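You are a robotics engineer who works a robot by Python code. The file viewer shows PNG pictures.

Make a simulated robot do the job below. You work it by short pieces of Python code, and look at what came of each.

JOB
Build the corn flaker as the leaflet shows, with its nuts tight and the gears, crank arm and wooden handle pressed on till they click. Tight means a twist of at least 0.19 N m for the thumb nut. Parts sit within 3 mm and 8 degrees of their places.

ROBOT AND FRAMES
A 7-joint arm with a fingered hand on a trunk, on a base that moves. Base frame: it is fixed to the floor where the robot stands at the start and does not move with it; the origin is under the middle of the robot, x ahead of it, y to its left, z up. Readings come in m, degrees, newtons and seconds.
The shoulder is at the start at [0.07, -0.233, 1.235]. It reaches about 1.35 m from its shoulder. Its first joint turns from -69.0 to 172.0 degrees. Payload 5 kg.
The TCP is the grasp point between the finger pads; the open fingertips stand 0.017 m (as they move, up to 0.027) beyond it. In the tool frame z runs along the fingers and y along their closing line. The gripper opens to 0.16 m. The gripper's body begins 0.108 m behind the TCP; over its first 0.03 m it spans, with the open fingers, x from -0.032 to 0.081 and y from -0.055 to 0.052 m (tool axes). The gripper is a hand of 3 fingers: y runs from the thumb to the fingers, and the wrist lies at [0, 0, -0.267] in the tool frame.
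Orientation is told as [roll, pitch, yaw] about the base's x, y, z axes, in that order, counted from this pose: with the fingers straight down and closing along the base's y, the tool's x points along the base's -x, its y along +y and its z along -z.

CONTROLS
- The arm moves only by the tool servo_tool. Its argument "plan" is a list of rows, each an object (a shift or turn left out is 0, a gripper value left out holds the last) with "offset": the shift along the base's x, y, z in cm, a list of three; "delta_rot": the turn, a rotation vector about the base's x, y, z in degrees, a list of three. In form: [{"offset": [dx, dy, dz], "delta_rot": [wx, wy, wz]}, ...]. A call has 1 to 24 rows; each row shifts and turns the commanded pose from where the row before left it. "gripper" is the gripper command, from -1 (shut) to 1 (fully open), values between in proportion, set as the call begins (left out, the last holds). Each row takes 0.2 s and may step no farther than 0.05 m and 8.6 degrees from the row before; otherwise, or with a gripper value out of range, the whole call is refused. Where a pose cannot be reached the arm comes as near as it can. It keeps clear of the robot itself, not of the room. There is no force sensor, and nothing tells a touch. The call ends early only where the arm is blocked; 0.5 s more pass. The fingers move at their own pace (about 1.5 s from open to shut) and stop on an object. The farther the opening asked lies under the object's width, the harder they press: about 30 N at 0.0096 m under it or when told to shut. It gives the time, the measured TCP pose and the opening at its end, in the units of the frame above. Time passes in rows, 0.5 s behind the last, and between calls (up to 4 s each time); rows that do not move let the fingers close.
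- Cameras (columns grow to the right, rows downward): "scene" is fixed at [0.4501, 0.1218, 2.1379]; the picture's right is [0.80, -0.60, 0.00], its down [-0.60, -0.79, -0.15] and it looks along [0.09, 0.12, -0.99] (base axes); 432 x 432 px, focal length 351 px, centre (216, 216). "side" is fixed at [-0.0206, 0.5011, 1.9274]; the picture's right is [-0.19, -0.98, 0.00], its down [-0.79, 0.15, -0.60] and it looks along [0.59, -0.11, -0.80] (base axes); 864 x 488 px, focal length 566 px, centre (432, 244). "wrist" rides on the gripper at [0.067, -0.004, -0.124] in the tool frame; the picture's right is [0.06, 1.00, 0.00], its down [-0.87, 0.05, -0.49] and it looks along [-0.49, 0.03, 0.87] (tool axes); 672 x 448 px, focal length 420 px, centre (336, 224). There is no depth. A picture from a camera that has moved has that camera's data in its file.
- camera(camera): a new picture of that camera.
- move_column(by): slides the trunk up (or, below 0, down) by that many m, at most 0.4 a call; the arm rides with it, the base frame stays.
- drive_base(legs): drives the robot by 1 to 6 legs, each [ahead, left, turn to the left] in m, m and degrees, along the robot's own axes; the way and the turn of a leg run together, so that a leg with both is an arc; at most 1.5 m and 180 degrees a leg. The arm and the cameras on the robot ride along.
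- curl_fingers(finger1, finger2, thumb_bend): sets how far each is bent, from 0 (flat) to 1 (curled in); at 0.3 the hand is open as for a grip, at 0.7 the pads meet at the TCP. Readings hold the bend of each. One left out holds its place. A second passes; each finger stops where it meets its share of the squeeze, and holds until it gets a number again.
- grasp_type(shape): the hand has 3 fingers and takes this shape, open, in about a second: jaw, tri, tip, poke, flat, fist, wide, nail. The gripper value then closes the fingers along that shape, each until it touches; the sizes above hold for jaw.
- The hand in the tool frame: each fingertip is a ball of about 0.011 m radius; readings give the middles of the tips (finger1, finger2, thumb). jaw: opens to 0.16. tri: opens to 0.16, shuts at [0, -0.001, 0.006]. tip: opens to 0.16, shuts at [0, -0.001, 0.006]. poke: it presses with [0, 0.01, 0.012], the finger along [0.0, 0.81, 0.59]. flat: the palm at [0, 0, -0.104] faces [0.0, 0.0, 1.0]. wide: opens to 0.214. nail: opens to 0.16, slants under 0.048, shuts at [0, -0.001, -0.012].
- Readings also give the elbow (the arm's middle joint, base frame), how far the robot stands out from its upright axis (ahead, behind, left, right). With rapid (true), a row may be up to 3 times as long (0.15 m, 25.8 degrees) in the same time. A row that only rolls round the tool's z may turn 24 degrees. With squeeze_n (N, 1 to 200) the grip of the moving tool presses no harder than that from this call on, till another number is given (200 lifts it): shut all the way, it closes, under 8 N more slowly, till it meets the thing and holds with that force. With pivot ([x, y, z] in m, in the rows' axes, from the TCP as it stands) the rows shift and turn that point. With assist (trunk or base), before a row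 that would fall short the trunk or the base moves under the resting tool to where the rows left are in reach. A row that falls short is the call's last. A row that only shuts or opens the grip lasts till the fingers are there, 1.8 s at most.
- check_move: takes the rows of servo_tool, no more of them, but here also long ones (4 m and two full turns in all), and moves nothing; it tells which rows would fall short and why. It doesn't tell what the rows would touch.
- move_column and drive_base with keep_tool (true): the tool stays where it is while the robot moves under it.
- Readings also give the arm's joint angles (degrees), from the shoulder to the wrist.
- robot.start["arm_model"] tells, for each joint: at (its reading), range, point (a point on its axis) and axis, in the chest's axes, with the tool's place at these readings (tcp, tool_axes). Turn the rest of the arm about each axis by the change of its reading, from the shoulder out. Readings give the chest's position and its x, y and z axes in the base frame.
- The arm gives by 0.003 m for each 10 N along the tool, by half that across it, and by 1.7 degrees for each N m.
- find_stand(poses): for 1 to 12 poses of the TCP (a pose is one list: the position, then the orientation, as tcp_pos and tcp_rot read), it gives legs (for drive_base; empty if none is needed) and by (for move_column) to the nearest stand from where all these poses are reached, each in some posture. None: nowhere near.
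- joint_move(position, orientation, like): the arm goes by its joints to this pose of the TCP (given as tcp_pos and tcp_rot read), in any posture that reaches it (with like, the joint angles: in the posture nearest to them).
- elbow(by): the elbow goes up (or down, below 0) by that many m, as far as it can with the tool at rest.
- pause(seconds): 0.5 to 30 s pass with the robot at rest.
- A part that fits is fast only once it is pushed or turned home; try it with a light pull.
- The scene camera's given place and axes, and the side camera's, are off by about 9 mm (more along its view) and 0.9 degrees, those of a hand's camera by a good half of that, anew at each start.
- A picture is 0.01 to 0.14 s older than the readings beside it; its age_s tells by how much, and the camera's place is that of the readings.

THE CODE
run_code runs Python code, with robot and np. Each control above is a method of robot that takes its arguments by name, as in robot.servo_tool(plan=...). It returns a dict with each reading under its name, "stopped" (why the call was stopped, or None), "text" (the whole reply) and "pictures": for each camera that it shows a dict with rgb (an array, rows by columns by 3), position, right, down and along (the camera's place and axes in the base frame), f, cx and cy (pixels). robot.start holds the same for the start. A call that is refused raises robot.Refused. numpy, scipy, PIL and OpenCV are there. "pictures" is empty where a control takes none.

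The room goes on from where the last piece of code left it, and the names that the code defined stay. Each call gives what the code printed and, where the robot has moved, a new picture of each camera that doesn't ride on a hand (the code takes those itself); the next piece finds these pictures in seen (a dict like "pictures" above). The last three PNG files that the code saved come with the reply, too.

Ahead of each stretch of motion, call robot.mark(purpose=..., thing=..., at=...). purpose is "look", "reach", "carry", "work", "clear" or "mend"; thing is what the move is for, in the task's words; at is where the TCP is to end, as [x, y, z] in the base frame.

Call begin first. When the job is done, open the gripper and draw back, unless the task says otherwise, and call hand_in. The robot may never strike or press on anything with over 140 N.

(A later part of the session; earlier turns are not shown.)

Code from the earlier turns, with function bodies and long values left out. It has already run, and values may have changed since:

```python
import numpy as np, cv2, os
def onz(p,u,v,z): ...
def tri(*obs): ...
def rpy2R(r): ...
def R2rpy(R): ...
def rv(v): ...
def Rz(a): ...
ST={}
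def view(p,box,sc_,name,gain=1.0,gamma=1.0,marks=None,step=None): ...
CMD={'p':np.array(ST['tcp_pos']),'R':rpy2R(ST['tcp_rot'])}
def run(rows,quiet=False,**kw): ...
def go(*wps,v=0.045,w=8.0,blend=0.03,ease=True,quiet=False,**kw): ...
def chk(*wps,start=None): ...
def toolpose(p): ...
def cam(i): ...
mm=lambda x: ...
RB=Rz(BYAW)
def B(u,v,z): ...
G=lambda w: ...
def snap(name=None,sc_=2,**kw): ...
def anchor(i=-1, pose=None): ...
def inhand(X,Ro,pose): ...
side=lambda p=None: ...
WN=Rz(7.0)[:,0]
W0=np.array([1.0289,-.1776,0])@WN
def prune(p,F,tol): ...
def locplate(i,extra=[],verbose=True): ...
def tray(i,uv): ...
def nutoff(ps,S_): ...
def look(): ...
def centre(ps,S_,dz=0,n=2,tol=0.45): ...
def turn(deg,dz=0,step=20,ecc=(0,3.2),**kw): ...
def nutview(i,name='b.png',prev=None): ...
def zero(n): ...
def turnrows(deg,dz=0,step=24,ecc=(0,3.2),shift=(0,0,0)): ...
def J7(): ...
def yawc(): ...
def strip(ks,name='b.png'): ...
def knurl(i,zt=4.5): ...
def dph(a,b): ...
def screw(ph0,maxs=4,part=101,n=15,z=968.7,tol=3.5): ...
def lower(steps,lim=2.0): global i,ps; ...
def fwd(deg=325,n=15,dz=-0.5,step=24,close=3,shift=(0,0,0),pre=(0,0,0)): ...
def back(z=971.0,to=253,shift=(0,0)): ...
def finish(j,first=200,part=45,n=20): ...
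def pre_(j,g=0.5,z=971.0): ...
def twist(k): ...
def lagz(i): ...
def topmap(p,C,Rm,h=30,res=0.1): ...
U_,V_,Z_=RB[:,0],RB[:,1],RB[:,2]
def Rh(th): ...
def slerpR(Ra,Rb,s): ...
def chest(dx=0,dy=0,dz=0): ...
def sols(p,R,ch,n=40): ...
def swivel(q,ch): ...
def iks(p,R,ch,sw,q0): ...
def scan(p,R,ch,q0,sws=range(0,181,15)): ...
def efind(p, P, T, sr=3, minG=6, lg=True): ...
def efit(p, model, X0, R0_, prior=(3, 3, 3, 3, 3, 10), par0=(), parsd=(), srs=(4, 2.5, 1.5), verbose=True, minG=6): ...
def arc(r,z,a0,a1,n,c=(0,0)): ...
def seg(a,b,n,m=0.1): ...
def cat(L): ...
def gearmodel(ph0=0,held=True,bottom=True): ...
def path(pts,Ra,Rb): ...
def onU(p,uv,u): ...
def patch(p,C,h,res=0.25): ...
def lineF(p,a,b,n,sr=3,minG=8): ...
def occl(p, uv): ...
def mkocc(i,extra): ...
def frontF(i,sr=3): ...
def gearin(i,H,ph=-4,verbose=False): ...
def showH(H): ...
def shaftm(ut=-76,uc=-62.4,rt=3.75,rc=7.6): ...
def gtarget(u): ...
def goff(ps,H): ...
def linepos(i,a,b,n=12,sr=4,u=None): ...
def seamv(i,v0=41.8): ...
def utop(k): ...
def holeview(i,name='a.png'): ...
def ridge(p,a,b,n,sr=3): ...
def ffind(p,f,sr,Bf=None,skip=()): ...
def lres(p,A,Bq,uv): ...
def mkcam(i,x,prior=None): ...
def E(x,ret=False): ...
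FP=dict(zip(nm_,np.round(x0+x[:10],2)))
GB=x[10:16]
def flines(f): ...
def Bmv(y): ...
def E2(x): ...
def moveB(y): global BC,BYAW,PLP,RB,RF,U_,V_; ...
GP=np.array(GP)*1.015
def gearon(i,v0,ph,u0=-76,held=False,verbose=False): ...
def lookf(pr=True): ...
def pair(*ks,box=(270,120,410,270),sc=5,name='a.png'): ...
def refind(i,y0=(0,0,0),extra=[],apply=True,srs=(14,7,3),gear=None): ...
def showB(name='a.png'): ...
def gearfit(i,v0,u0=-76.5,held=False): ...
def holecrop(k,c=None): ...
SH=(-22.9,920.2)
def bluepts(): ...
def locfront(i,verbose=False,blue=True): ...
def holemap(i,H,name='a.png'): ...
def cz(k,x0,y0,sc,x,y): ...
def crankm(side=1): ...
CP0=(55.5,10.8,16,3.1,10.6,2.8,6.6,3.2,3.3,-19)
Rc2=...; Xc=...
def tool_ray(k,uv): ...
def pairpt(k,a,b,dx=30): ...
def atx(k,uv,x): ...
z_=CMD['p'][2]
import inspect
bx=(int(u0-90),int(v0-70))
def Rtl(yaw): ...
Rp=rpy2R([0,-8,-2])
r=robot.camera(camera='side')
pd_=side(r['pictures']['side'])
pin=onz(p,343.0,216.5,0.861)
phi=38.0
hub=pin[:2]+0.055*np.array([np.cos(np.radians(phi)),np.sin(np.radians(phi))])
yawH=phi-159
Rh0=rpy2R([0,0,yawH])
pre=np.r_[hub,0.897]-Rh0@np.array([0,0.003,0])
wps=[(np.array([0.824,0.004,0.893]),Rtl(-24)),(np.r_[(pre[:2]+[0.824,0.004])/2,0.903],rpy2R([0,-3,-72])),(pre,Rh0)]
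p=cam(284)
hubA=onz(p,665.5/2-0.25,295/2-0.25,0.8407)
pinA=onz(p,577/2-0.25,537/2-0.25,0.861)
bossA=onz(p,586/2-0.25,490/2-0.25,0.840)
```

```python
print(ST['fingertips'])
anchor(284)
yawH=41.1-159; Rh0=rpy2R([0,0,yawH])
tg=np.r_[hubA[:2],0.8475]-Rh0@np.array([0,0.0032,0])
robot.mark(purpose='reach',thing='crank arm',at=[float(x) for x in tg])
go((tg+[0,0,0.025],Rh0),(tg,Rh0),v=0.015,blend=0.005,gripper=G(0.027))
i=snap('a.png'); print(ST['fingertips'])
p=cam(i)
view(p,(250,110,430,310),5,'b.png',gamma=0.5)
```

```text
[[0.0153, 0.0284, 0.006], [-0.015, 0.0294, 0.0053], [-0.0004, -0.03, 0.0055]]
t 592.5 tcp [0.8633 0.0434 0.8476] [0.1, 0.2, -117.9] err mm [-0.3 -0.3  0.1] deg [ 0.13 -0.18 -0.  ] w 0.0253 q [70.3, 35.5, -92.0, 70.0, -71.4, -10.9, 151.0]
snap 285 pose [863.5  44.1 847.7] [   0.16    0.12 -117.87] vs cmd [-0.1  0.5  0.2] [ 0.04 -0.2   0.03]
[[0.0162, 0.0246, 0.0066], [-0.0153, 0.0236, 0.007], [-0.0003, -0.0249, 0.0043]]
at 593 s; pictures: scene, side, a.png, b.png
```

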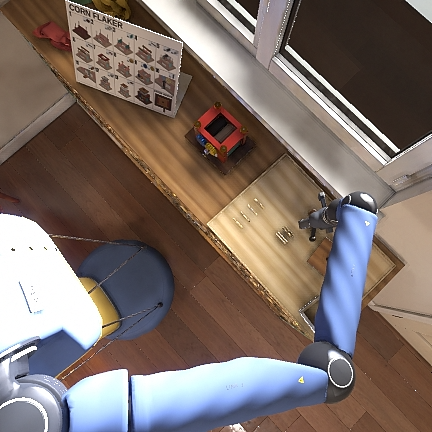

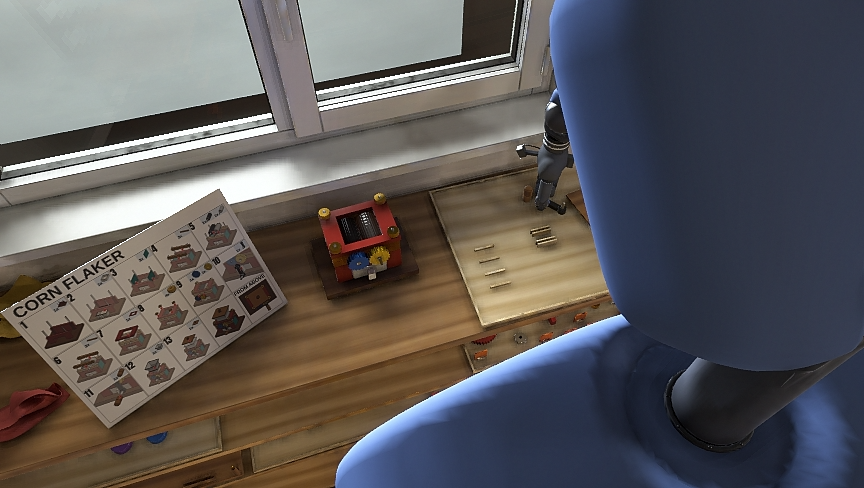

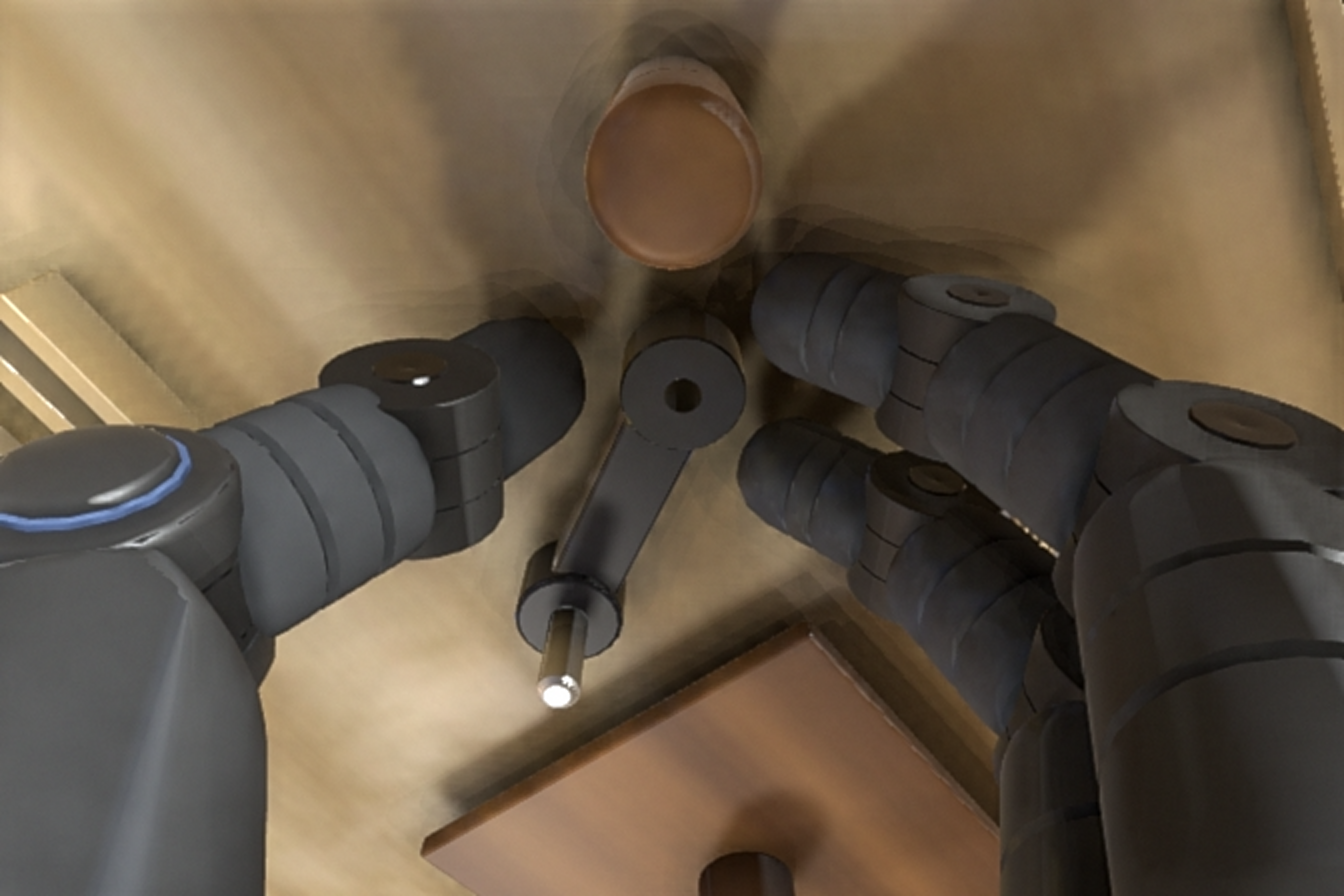

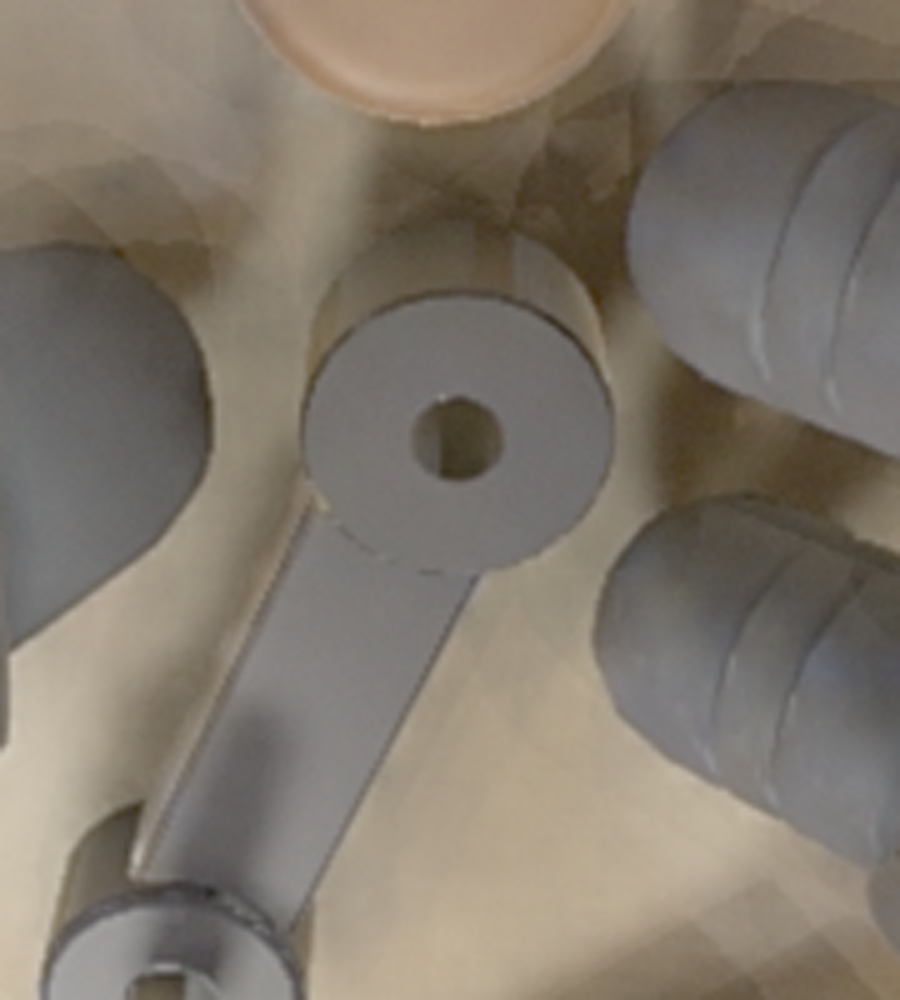

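```python
p0,p1=cam(284),cam(285)
def circfit(p,C,r,z=None,srs=(3,1.5),a0=0,a1=360,free_z=False):
    pass
hub0=(255+466/6-0.5,100+292/6-0.5); hub1=(250+458/5-0.5,110+438/5-0.5)
print(tri((p0,*hub0),(p1,*hub1)))
print(tri((p0,255+201/6-0.5,100+1016/6-0.5),(p1,557/2-0.25,695/2-0.25)))
print(tri((p0,639/2-0.25,115/2-0.25),(p1,669/2-0.25,176/2-0.25)))
print(mm(onz(p1,*hub1,0.8407)))
ps=toolpose(p1); print(ps)
```

```text
(array([0.866 , 0.042 , 0.8411]), [0.0002, 0.0002])
(array([0.8249, 0.0061, 0.8625]), [0.0, 0.0])
(array([0.8808, 0.0801, 0.8605]), [0.0004, 0.0004])
[865.8  41.8 840.7]
(array([0.8629, 0.042 , 0.8477]), array([[ 0.467 ,  0.8843,  0.0037],
       [ 0.8843, -0.467 ,  0.0016],
       [ 0.0031,  0.0025, -1.    ]]))
at 593 s; pictures: none, as the robot has not moved
```

```python
tg2=CMD['p']+Rh0@np.array([0.0012,-0.0003,0.0018])
go((tg2,Rh0),v=0.01,quiet=True)
run(zero(3),gripper=G(0.009),squeeze_n=24)
i=snap('a.png'); print(ST['fingertips'],ST['grip_width'])
p=cam(i)
view(p,(250,110,430,370),4,'b.png',gamma=0.5)
```

```text
t 594.1 tcp [0.8636 0.0436 0.8469] [0.1, 0.2, -117.9] err mm [-0.3 -1.3  1.2] deg [ 0.13 -0.18 -0.  ] w 0.0116 q [70.2, 35.4, -92.0, 69.8, -71.4, -10.9, 151.0]
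snap 286 pose [863.5  45.  846.4] [   0.15    0.2  -117.91] vs cmd [-0.4  0.1  0.7] [ 0.1  -0.22 -0.01]
[[0.0149, 0.0143, 0.0048], [-0.0153, 0.0167, 0.0061], [-0.0001, -0.0159, 0.0044]] 0.0116
at 594 s; pictures: scene, side, a.png, b.png
```

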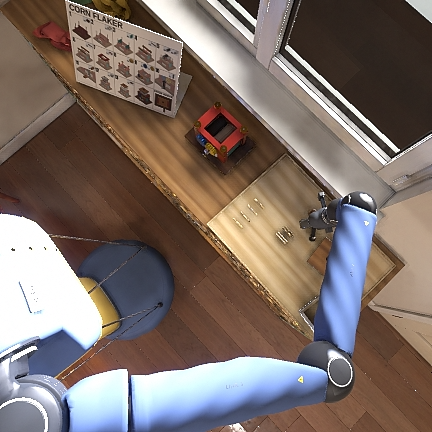

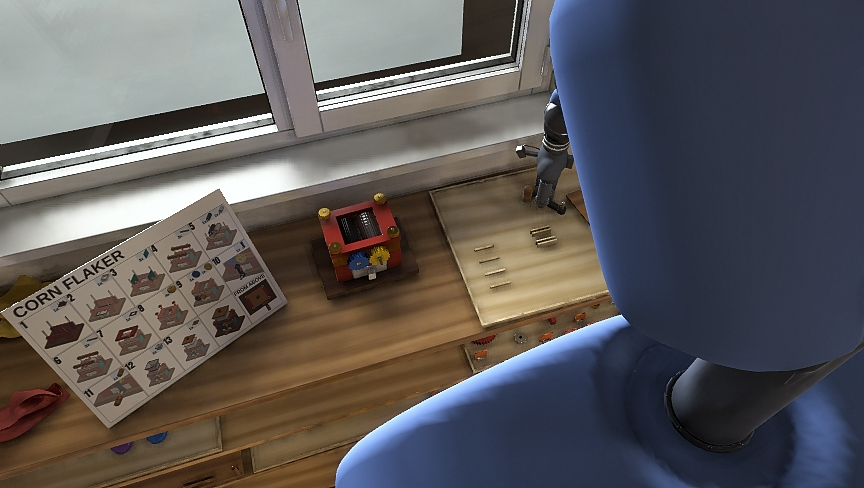

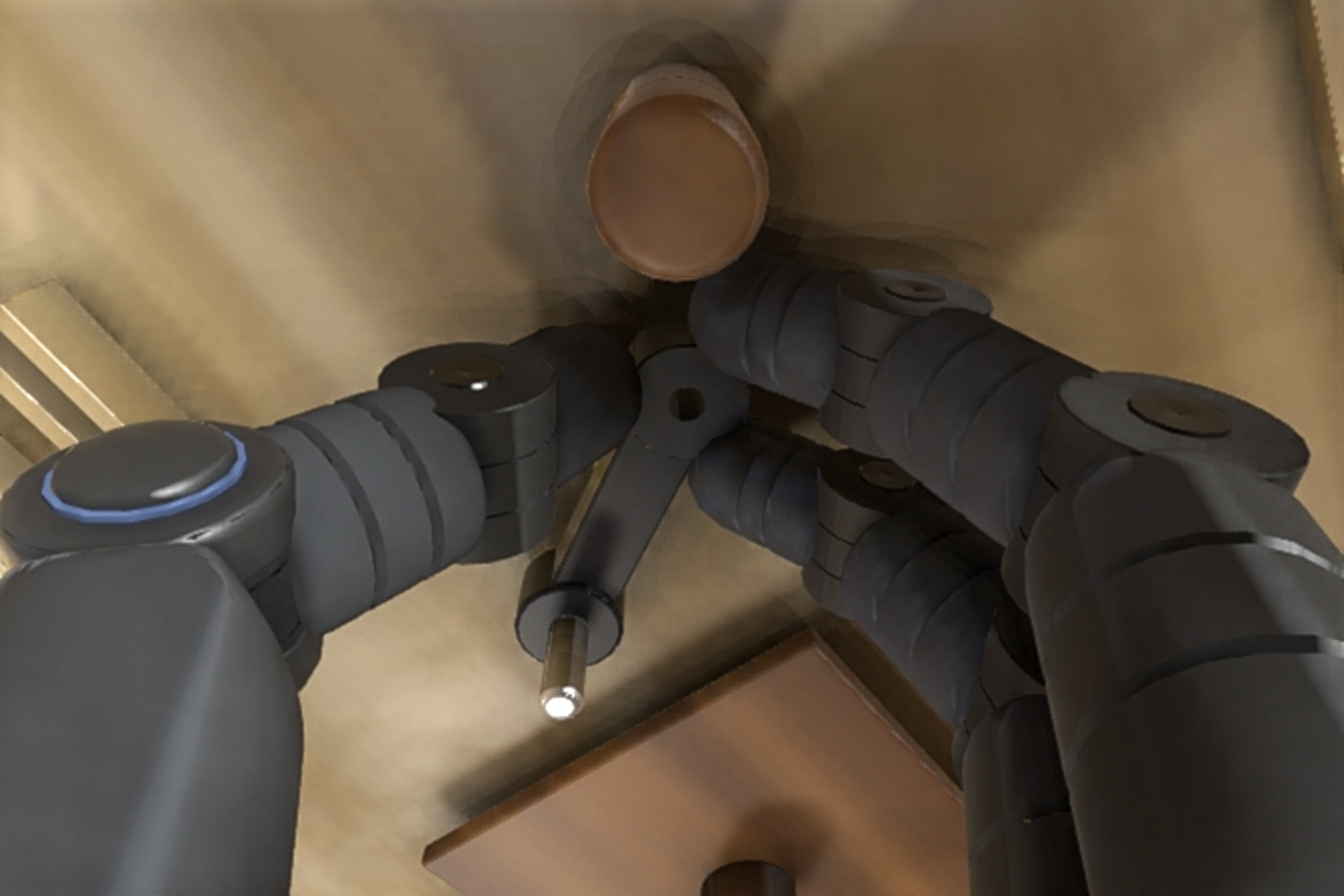

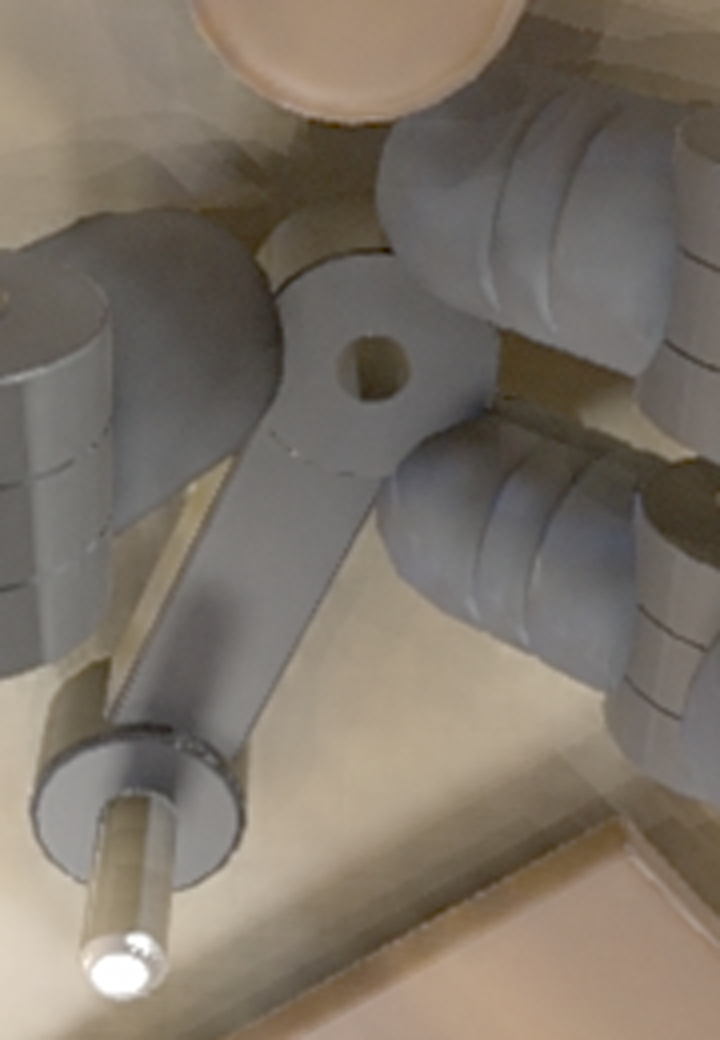

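```python
robot.mark(purpose='carry',thing='crank arm',at=[float(x) for x in B(-130,-22,920)/ (1000 if np.linalg.norm(B(-130,-22,920))>50 else 1)])
print(B(0,0,0.9),B(-0.13,-0.022,0.92))
run(zero(1),gripper=G(0.006),squeeze_n=26,quiet=True)
go((CMD['p']+[0,0,0.016],Rh0),v=0.008)
i=snap('a.png'); print(ST['fingertips'],ST['grip_width'])
pair(286,i,box=(250,140,400,370),sc=4,name='b.png')
```

```text
[0.7799 0.5108 0.0009] [0.7798 0.5108 0.0009]
t 595.9 tcp [0.8627 0.0461 0.8621] [0.2, 0.2, -117.9] err mm [-1.2  1.2  0.4] deg [ 0.08 -0.27 -0.  ] w 0.0103 q [70.9, 35.9, -91.4, 71.3, -72.6, -11.0, 151.9]
snap 287 pose [863.7  45.7 862.1] [   0.24    0.14 -117.87] vs cmd [-0.2  0.9  0.4] [ 0.01 -0.28  0.03]
[[0.0158, 0.012, 0.0065], [-0.0153, 0.0151, 0.0058], [-0.0001, -0.0159, 0.0044]] 0.0103
at 596 s; pictures: scene, side, a.png, b.png
```

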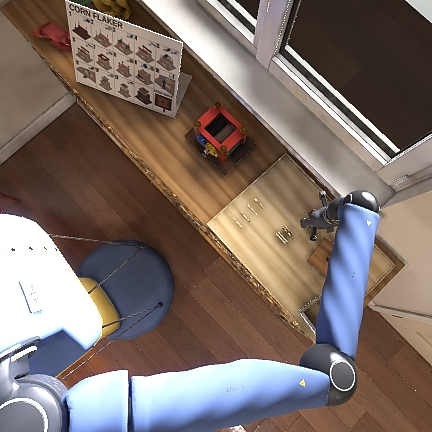

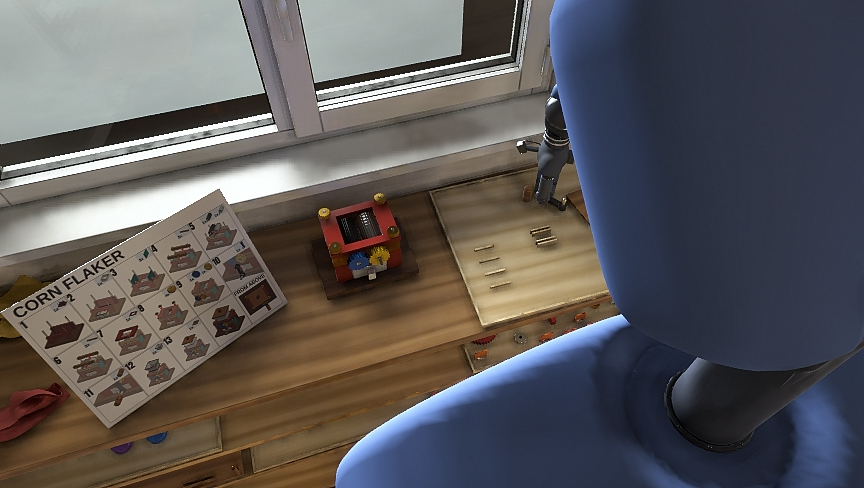

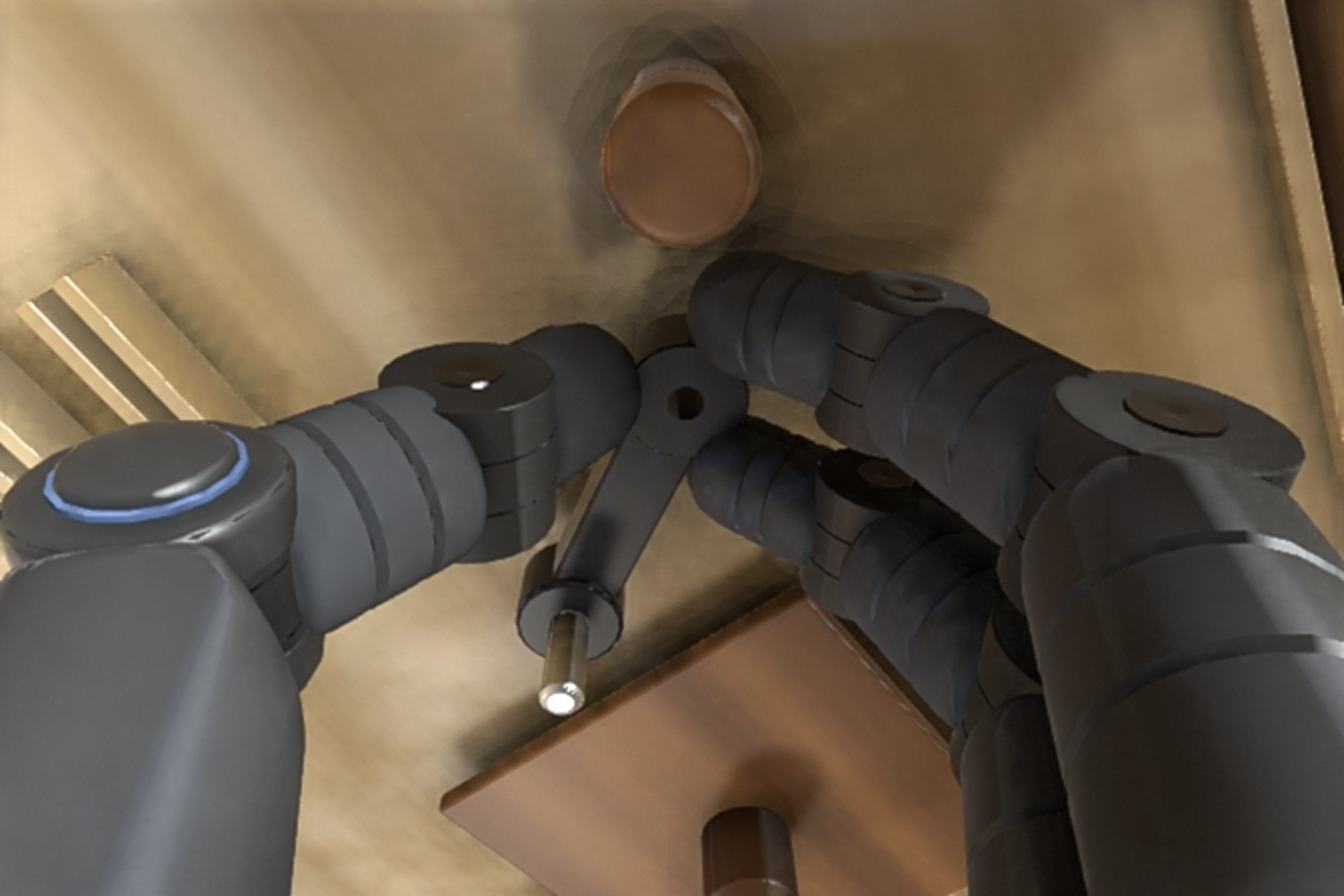

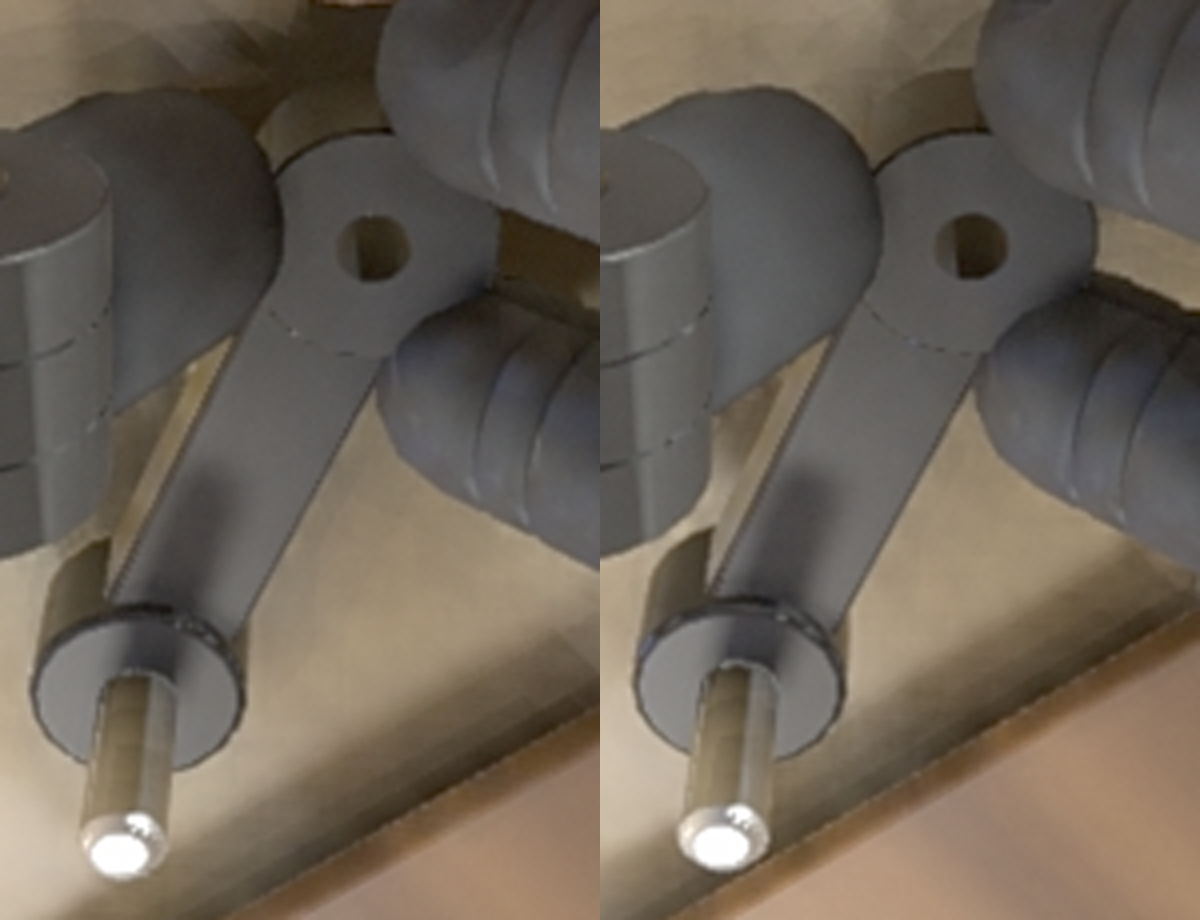

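```python
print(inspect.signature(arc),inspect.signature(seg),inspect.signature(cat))
a_=arc((0,0,0),10,0,90,n=4) if 'n' in inspect.signature(arc).parameters else None
print(a_)
m_=crankm(1)(*CP0); print(type(m_),[np.shape(x) for x in m_]); print(m_[0][:3],m_[1][:3])
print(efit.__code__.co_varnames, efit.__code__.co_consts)
print(inhand(np.array([0.866,0.042,0.841]),np.eye(3),toolpose(cam(285))))
print(SH, GP)
print(gtarget(-100))
import dis
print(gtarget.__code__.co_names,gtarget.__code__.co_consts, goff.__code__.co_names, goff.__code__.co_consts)
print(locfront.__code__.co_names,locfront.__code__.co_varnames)
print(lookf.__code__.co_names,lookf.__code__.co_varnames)
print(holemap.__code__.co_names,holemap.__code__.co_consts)
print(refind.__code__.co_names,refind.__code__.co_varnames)
```

```text
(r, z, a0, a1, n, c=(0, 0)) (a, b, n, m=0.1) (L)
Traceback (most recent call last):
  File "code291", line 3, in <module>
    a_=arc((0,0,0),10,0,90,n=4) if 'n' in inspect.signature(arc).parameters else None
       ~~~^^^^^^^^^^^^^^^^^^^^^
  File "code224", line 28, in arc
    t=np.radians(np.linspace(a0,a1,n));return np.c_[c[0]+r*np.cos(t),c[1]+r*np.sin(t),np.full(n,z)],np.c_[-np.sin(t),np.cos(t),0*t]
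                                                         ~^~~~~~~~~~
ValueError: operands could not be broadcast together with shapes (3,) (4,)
at 596 s; pictures: none, as the robot has not moved
```

```python
m_=crankm(1)(*CP0); print(type(m_),[np.shape(x) for x in m_]); print(m_[0][:3],m_[1][:3])
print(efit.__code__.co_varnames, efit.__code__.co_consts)
print(inhand(np.array([0.866,0.042,0.841]),np.eye(3),toolpose(cam(285))))
print(SH, GP)
print(gtarget(-100))
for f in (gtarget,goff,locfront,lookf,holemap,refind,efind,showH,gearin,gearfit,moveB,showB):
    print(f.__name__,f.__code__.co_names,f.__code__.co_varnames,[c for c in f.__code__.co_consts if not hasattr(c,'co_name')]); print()
print(FP); print(FK if 'FK' in globals() else None, GB)
```

```text
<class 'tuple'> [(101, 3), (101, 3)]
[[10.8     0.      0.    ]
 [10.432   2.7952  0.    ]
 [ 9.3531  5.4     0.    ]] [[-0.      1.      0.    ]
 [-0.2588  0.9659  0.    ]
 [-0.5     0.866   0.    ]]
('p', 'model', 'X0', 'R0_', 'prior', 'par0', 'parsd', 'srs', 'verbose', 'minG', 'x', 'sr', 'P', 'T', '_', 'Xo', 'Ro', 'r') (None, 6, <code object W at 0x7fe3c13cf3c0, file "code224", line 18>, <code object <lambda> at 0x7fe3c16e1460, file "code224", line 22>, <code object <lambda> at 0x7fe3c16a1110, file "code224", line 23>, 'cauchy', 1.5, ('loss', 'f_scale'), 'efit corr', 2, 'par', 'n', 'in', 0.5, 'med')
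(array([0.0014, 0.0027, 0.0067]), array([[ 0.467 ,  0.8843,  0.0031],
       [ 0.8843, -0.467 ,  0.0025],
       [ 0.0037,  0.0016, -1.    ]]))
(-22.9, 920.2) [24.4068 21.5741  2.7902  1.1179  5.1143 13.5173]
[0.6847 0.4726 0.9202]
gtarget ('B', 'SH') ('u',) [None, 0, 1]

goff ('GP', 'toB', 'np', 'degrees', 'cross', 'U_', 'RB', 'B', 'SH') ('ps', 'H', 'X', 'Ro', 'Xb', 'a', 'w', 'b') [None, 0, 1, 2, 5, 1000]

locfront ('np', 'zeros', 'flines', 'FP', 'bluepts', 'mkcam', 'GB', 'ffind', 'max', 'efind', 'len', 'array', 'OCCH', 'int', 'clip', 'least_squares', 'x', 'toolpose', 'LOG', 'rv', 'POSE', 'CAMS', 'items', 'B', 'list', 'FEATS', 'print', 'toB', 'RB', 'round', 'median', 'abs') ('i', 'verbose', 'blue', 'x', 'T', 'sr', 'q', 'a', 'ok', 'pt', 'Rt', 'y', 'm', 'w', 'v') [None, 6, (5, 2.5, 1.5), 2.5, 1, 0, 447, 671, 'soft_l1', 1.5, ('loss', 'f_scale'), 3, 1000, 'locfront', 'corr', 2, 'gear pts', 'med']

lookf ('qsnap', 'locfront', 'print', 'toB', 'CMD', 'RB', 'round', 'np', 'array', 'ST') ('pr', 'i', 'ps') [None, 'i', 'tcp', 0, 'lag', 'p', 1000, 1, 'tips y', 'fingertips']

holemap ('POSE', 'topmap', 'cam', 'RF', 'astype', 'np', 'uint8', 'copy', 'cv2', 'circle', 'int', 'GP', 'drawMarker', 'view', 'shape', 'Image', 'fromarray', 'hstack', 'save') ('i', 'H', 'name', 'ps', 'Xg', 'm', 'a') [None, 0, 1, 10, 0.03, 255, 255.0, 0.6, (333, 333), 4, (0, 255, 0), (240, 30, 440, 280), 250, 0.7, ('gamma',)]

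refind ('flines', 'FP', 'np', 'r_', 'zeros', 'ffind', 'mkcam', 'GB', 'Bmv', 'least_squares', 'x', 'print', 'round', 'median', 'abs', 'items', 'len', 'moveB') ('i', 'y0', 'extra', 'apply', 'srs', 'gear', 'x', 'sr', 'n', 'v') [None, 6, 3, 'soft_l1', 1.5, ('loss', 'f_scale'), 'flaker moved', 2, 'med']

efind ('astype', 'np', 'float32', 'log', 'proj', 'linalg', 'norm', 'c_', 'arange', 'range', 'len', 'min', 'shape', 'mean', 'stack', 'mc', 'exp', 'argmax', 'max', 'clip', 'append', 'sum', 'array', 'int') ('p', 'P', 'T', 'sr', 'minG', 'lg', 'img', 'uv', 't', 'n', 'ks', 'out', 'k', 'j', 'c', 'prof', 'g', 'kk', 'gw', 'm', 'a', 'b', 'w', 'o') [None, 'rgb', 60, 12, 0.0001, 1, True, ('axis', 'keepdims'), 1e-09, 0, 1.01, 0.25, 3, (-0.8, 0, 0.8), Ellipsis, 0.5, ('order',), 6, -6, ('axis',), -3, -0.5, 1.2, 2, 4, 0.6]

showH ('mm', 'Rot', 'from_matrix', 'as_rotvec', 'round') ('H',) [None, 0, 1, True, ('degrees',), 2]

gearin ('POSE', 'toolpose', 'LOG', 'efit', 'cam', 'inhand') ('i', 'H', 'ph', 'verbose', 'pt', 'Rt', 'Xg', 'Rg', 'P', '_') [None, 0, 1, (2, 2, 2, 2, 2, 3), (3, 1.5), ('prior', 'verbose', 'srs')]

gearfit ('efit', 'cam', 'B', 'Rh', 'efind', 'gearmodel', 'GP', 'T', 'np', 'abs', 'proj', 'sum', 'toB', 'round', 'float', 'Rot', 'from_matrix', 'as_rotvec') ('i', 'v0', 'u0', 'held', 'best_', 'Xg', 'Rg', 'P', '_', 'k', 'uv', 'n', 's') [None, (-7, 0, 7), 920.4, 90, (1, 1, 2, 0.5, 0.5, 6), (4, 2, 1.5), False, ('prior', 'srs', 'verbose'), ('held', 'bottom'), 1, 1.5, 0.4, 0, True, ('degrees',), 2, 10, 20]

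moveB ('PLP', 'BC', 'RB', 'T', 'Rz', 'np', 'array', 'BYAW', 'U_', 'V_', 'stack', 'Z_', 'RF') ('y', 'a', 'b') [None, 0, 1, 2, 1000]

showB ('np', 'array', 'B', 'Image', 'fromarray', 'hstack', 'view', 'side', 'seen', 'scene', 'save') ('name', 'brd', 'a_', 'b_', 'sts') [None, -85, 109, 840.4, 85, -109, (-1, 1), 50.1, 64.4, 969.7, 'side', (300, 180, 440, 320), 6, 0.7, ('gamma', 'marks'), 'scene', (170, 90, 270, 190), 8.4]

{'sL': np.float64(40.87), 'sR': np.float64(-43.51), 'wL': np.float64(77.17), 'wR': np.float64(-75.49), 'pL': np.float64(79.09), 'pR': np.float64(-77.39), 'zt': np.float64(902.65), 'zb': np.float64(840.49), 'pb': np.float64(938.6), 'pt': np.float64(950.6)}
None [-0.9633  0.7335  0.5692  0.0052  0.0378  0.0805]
at 596 s; pictures: none, as the robot has not moved
```

```python
def crank2(grip=False):
    def m(L,rh,hh,ro,rb,zb,w,za,rp,zp):
        S=[]
        # tool +x lies at model angle -21 or +21; arcs in model angles
        if not grip:
            S+=[arc(rh,0,-135,135,24),arc(rh,hh,-10,60,7)]
        else:
            S+=[arc(rh,0,HA[0],HA[1],5),arc(rh,0,HA[2],HA[3],4)]
        S+=[arc(ro,0,0,340,18),arc(rb,zb,50,130,8,(-L,0)),arc(rb,zb,230,310,8,(-L,0)),arc(rp,zp,100,260,8,(-L,0))]
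        S+=[seg(np.array([-16,w,za]),np.array([-L+14,w,za]),8),seg(np.array([-16,-w,za]),np.array([-L+14,-w,za]),8)]
        return cat(S)
    return m
ph_=np.radians(41.1)
Rc0=np.array([[np.cos(ph_),np.sin(ph_),0],[np.sin(ph_),-np.cos(ph_),0],[0,0,-1]])
Xc0=np.array([0.866,0.042,0.8411])
CP=(55.3,10.85,13.5,3.1,10.6,0.6,6.6,2.9,3.0,-21)
def drawm(p,model,par,X,R,box,sc,name,gamma=0.5):
    P,T=model(*par); W=X+(P/1000)@R.T
    view(p,box,sc,name,gamma=gamma,marks=W)
res_=efit(cam(285),crank2(),Xc0,Rc0,prior=(1,1,0.2,0.2,0.2,3),par0=CP,parsd=(1,.5,2,.5,.5,1,.5,2,.7,2))
print(len(res_)); print(res_[0],res_[2])
drawm(cam(285),crank2(),res_[2],res_[0],res_[1],(245,140,385,365),5,'a.png')
res0=efit(cam(284),crank2(),Xc0,Rc0,prior=(1,1,0.2,0.2,0.2,3),par0=CP,parsd=(1,.5,2,.5,.5,1,.5,2,.7,2))
drawm(cam(284),crank2(),res0[2],res0[0],res0[1],(255,100,375,290),6,'b.png')
```

```text
efit corr [-0.42  0.29 -0.02  0.11  0.08 -0.56] par [ 55.94  10.78  15.06   3.15  10.45  -0.05   7.02   3.72   2.72 -20.17] n 89 in 73 med 0.23
4
[0.8659 0.0415 0.8411] [[ 0.8551  0.0421  0.8411]
 [ 0.8555  0.0443  0.8411]
 [ 0.8563  0.0464  0.8411]
 [ 0.8574  0.0482  0.8411]
 [ 0.859   0.0498  0.8411]
 [ 0.8608  0.051   0.8411]
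 [ 0.8629  0.0518  0.8411]
 [ 0.865   0.0522  0.8411]
 [ 0.8672  0.0522  0.8411]
 [ 0.8694  0.0517  0.8411]
 [ 0.8714  0.0508  0.8411]
 [ 0.8731  0.0495  0.8411]
 [ 0.8746  0.0478  0.8411]
 [ 0.8757  0.0459  0.8411]
 [ 0.8764  0.0438  0.8411]
 [ 0.8766  0.0416  0.8411]
 [ 0.8764  0.0394  0.8411]
 [ 0.8758  0.0373  0.8411]
 [ 0.8747  0.0354  0.8411]
 [ 0.8733  0.0337  0.8411]
 [ 0.8716  0.0324  0.8411]
 [ 0.8696  0.0314  0.8411]
 [ 0.8674  0.0308  0.8411]
 [ 0.8652  0.0307  0.8411]
 [ 0.8726  0.05    0.8261]
 [ 0.8741  0.0485  0.8261]
 [ 0.8754  0.0467  0.8261]
 [ 0.8762  0.0446  0.8261]
 [ 0.8766  0.0425  0.8261]
 [ 0.8766  0.0403  0.826 ]
 [ 0.8761  0.0381  0.826 ]
 [ 0.8682  0.0436  0.8411]
 [ 0.8688  0.0427  0.8411]
 [ 0.869   0.0416  0.8411]
 [ 0.8689  0.0405  0.8411]
 [ 0.8683  0.0395  0.8411]
 [ 0.8675  0.0388  0.8411]
 [ 0.8665  0.0384  0.8411]
 [ 0.8654  0.0384  0.8411]
 [ 0.8644  0.0387  0.8411]
 [ 0.8635  0.0394  0.8411]
 [ 0.8629  0.0403  0.8411]
 [ 0.8627  0.0414  0.8411]
 [ 0.8629  0.0425  0.8411]
 [ 0.8634  0.0435  0.8411]
 [ 0.8642  0.0442  0.8411]
 [ 0.8652  0.0446  0.8411]
 [ 0.8663  0.0446  0.8411]
 [ 0.8674  0.0443  0.8411]
 [ 0.8344  0.0028  0.8411]
 [ 0.8339  0.0008  0.8411]
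 [ 0.833  -0.0011  0.8411]
 [ 0.8318 -0.0028  0.8411]
 [ 0.8302 -0.0041  0.8411]
 [ 0.8284 -0.0052  0.8411]
 [ 0.8264 -0.0059  0.8411]
 [ 0.8244 -0.0061  0.8411]
 [ 0.8137  0.0058  0.8411]
 [ 0.8142  0.0078  0.8411]
 [ 0.8151  0.0097  0.8411]
 [ 0.8164  0.0114  0.8411]
 [ 0.8179  0.0128  0.8411]
 [ 0.8197  0.0138  0.8411]
 [ 0.8217  0.0145  0.8411]
 [ 0.8238  0.0148  0.8411]
 [ 0.8255  0.002   0.8612]
 [ 0.8245  0.0016  0.8612]
 [ 0.8234  0.0016  0.8612]
 [ 0.8224  0.0021  0.8612]
 [ 0.8217  0.0029  0.8612]
 [ 0.8214  0.0039  0.8612]
 [ 0.8215  0.005   0.8612]
 [ 0.8219  0.006   0.8612]
 [ 0.8566  0.0239  0.8374]
 [ 0.8544  0.0219  0.8373]
 [ 0.8522  0.02    0.8373]
 [ 0.85    0.018   0.8373]
 [ 0.8478  0.016   0.8373]
 [ 0.8456  0.0141  0.8373]
 [ 0.8434  0.0121  0.8373]
 [ 0.8411  0.0101  0.8373]
 [ 0.8473  0.0344  0.8374]
 [ 0.8451  0.0324  0.8374]
 [ 0.8429  0.0305  0.8374]
 [ 0.8407  0.0285  0.8374]
 [ 0.8385  0.0265  0.8374]
 [ 0.8362  0.0245  0.8374]
 [ 0.834   0.0226  0.8374]
 [ 0.8318  0.0206  0.8373]]
Traceback (most recent call last):
  File "code293", line 23, in <module>
    drawm(cam(285),crank2(),res_[2],res_[0],res_[1],(245,140,385,365),5,'a.png')
    ~~~~~^^^^^^^^^^^^^^^^^^^^^^^^^^^^^^^^^^^^^^^^^^^^^^^^^^^^^^^^^^^^^^^^^^^^^^^
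  File "code293", line 19, in drawm
    P,T=model(*par); W=X+(P/1000)@R.T
        ~~~~~^^^^^^
TypeError: crank2.<locals>.m() takes 10 positional arguments but 89 were given
at 596 s; pictures: none, as the robot has not moved
```

```python
print(res_[3])
view(cam(285),(245,140,385,365),5,'a.png',gamma=0.5,marks=res_[2])
res0=efit(cam(284),crank2(),Xc0,Rc0,prior=(1,1,0.2,0.2,0.2,3),par0=CP,parsd=(1,.5,2,.5,.5,1,.5,2,.7,2))
view(cam(284),(255,100,375,290),6,'b.png',gamma=0.5,marks=res0[2])
```

```text
[ 55.9429  10.7766  15.0634   3.1496  10.4508  -0.0482   7.0194   3.723    2.7181 -20.1665]
efit corr [-0.16  0.43 -0.01 -0.03  0.02 -0.18] par [ 55.25  10.83  14.52   3.11  10.94   0.75   6.88   2.56   2.27 -21.12] n 89 in 75 med 0.17
at 596 s; pictures: a.png, b.png
```

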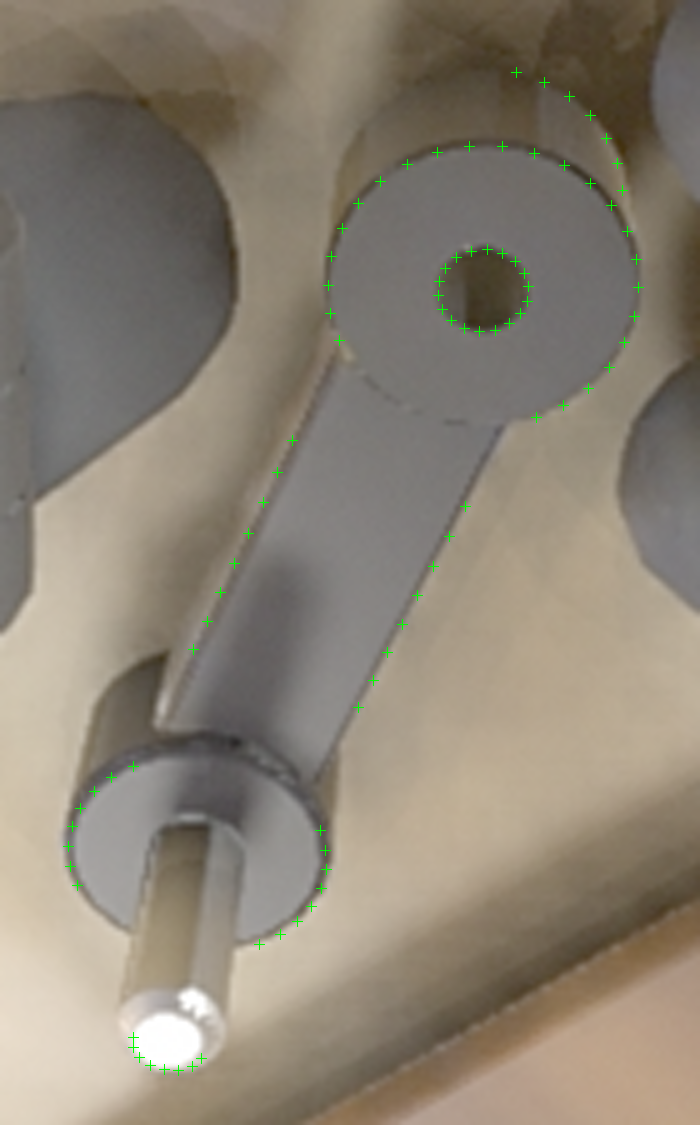

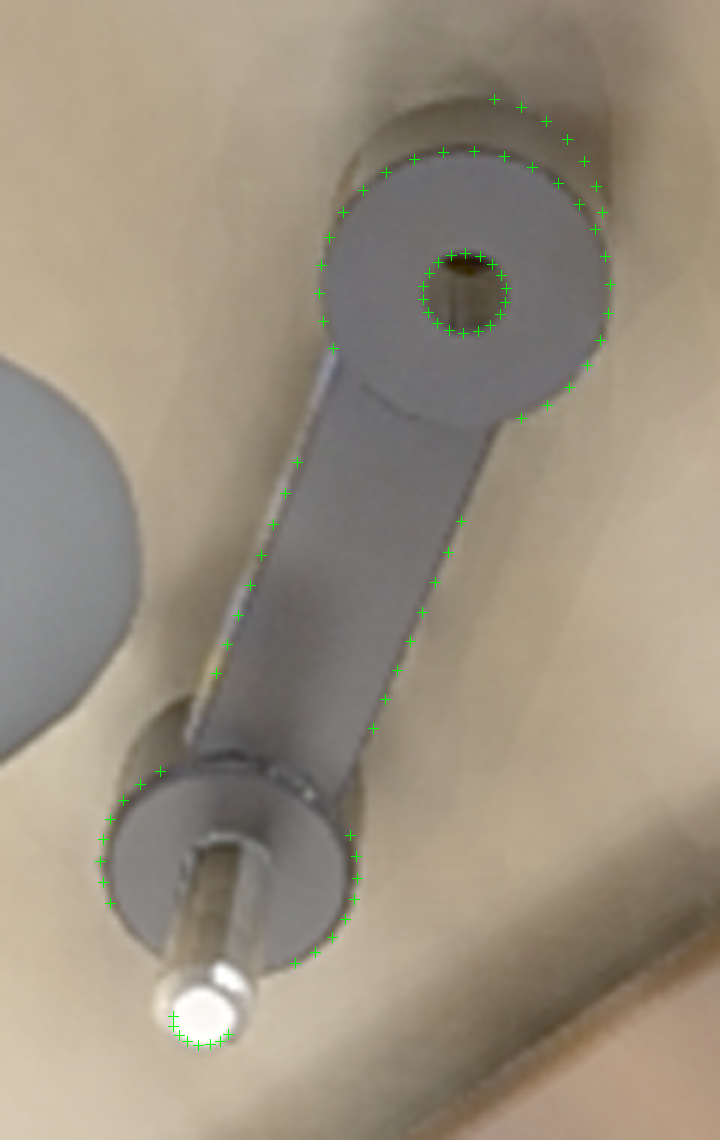

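```python
CP=tuple(res_[3]); HA=(-66,-30,58,78)
def crankin(i,H,verbose=False,pr=(1.5,1.5,0.5,2,2,4)):
    pt_,Rt_=toolpose(cam(i))
    X=pt_+Rt_@H[0]; R=Rt_@H[1]
    m=crank2(True)
    r=efit(cam(i),lambda: m(*CP),X,R,prior=pr,srs=(3,2,1.5),verbose=verbose)
    return inhand(r[0],r[1],(pt_,Rt_)),r[2]
HC0=inhand(res_[0],res_[1],toolpose(cam(286)))
def shH(H): 
    R=H[1]; print('hub',mm(H[0]),'axis tilt x,y',np.round(np.degrees(R[:2,2]),2),'spin',round(np.degrees(np.arctan2(R[1,0],R[0,0])),1))
shH(HC0)
HC6,P6=crankin(286,HC0,True); shH(HC6)
HC7,P7=crankin(287,HC6,True); shH(HC7)
view(cam(287),(245,140,385,365),5,'a.png',gamma=0.5,marks=P7)
th=21.0
Rl=Rh(th)
print('arm dir',np.round(RB.T@(Rl@(-HC7[1][:,0])),3) if RB.shape==(3,3) else None)
pl=B(-135,-22.3,920.1)-Rl@HC7[0]
pts=[(np.array([0.855,0.048,0.905]),0.0),(np.array([0.80,0.09,1.0]),.15),(np.array([0.71,0.20,1.02]),.55),(np.array([0.635,0.35,0.965]),.92),(pl-U_*0.02+[0,0,0.005],1.0),(pl,1.0)]
wps=path(pts,Rh0,Rl)
chk(*wps)
```

```text
hub [0.4 2.9 5.6] axis tilt x,y [-0.1  -0.21] spin 20.5
efit corr [ 0.    0.26 -0.19  1.55 -0.25  0.48] par [] n 67 in 58 med 0.17
hub [0.3 3.2 5.4] axis tilt x,y [ 0.21 -1.75] spin 21.0
efit corr [-0.05  0.82 -0.38  0.52  1.12 -0.17] par [] n 67 in 58 med 0.2
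hub [-0.   3.9  5. ] axis tilt x,y [ 1.45 -1.84] spin 20.8
arm dir [ 0.012 -0.003 -1.   ]
every row is in reach
fingertips at the last pose, as now bent (base frame): [[0.651, 0.465, 0.938], [0.653, 0.453, 0.91], [0.646, 0.486, 0.913]]
at 596 s; pictures: scene, side, a.png
```

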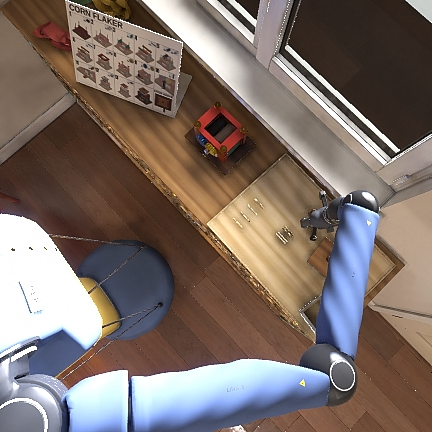

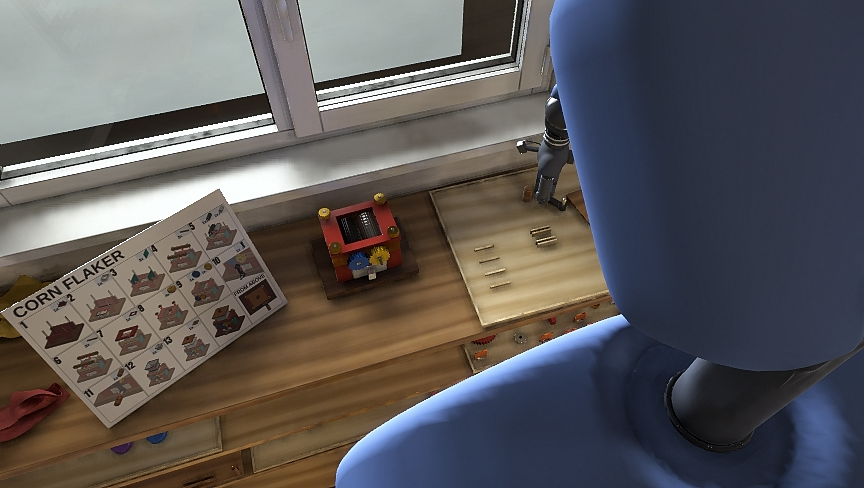

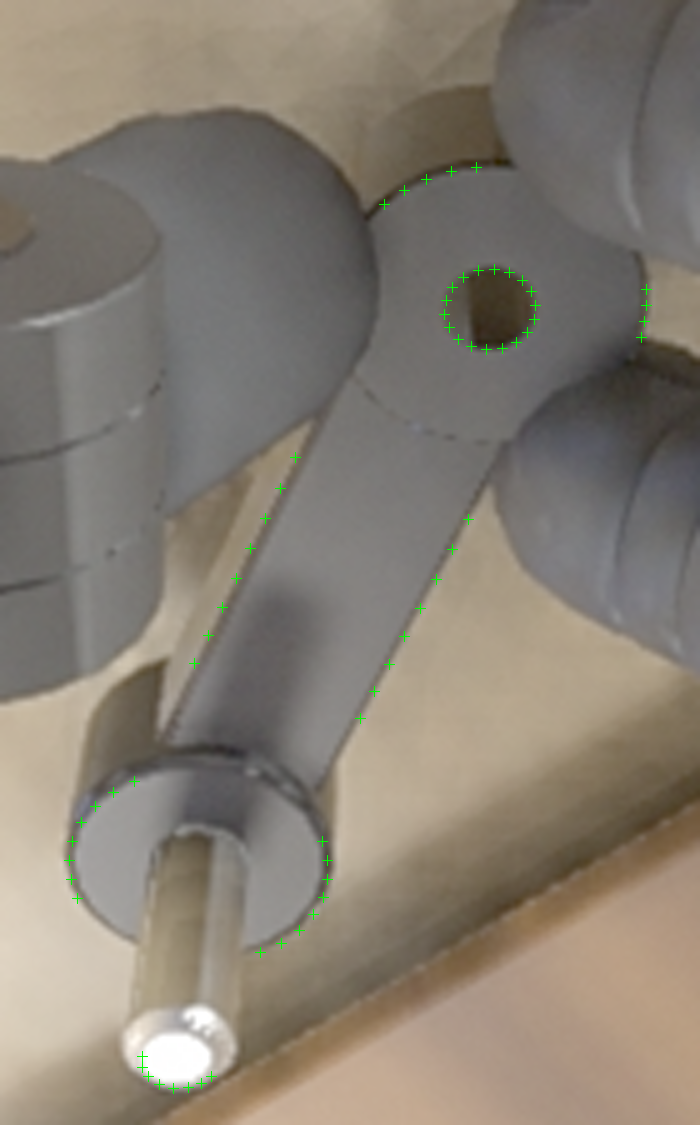

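```python
for p_,R_ in wps:
    wr=p_+R_@np.array([0,0,-0.267]); cm=p_+R_@np.array([0.081,0,-0.124]); bs=p_+R_@np.array([-0.062,-0.02,0.012])
    print(mm(p_),'wrist',mm(wr),'cam',mm(cm),'boss',mm(bs),'d',[round(float((x[:2]@np.array(WN)[:2]-W0)*1000)) for x in (p_,wr,cm)])
```

```text
[855.  48. 905.] wrist [ 855.   48. 1172.] cam [ 892.9  119.6 1029. ] boss [808.3   2.6 893. ] d [-145, -145, -99]
[ 800.   90. 1000.] wrist [ 742.1   65.3 1259.5] cam [ 813.9  146.7 1136.1] boss [754.6  49.6 973.7] d [-195, -255, -174]
[ 710.  200. 1020.] wrist [ 515.3  138.2 1192. ] cam [ 650.7  223.2 1153.7] boss [683.6 177.7 963.5] d [-271, -471, -327]
[635. 350. 965.] wrist [374.7 300.1 997.7] cam [ 517.2  359.5 1054.2] boss [640.  345.1 899.1] d [-327, -591, -442]
[624.7 467.5 923.7] wrist [361.  426.  923.7] cam [497.7 476.9 999.3] boss [637.1 465.9 858.7] d [-323, -589, -447]
[644.5 470.6 918.7] wrist [380.7 429.1 918.7] cam [517.5 480.  994.3] boss [656.9 469.  853.7] d [-303, -569, -427]
at 596 s; pictures: none, as the robot has not moved
```

```python
robot.mark(purpose='carry',thing='crank arm',at=[float(x) for x in pl])
go(*wps,v=0.04,w=7.5,blend=0.03)
i=snap('a.png'); print(ST['fingertips'],ST['grip_width'])
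HC8,P8=crankin(i,HC7,True); shH(HC8)
view(cam(i),(225,40,425,370),4,'b.png',gamma=0.6,marks=P8)
```

```text
t 600.7 tcp [0.6428 0.4717 0.9196] [90.5, 69.1, -81.1] err mm [-1.7  1.1  0.9] deg [ 0.13 -0.16 -0.52] w 0.0104 q [11.9, 15.0, -79.3, 97.2, 69.3, -11.5, 78.9]
snap 288 pose [643.4 472.2 920.7] [ 90.42  69.07 -81.17] vs cmd [-1.   1.6  2. ] [ 0.09 -0.14 -0.52]
[[0.0158, 0.012, 0.0065], [-0.0153, 0.0151, 0.0058], [-0.0001, -0.0159, 0.0044]] 0.0104
efit corr [ 0.81 -1.52  0.12 -0.81 -0.88  0.1 ] par [] n 61 in 34 med 0.4
hub [1.3 2.8 5.1] axis tilt x,y [ 0.33 -1.4 ] spin 20.9
at 601 s; pictures: scene, side, a.png, b.png
```

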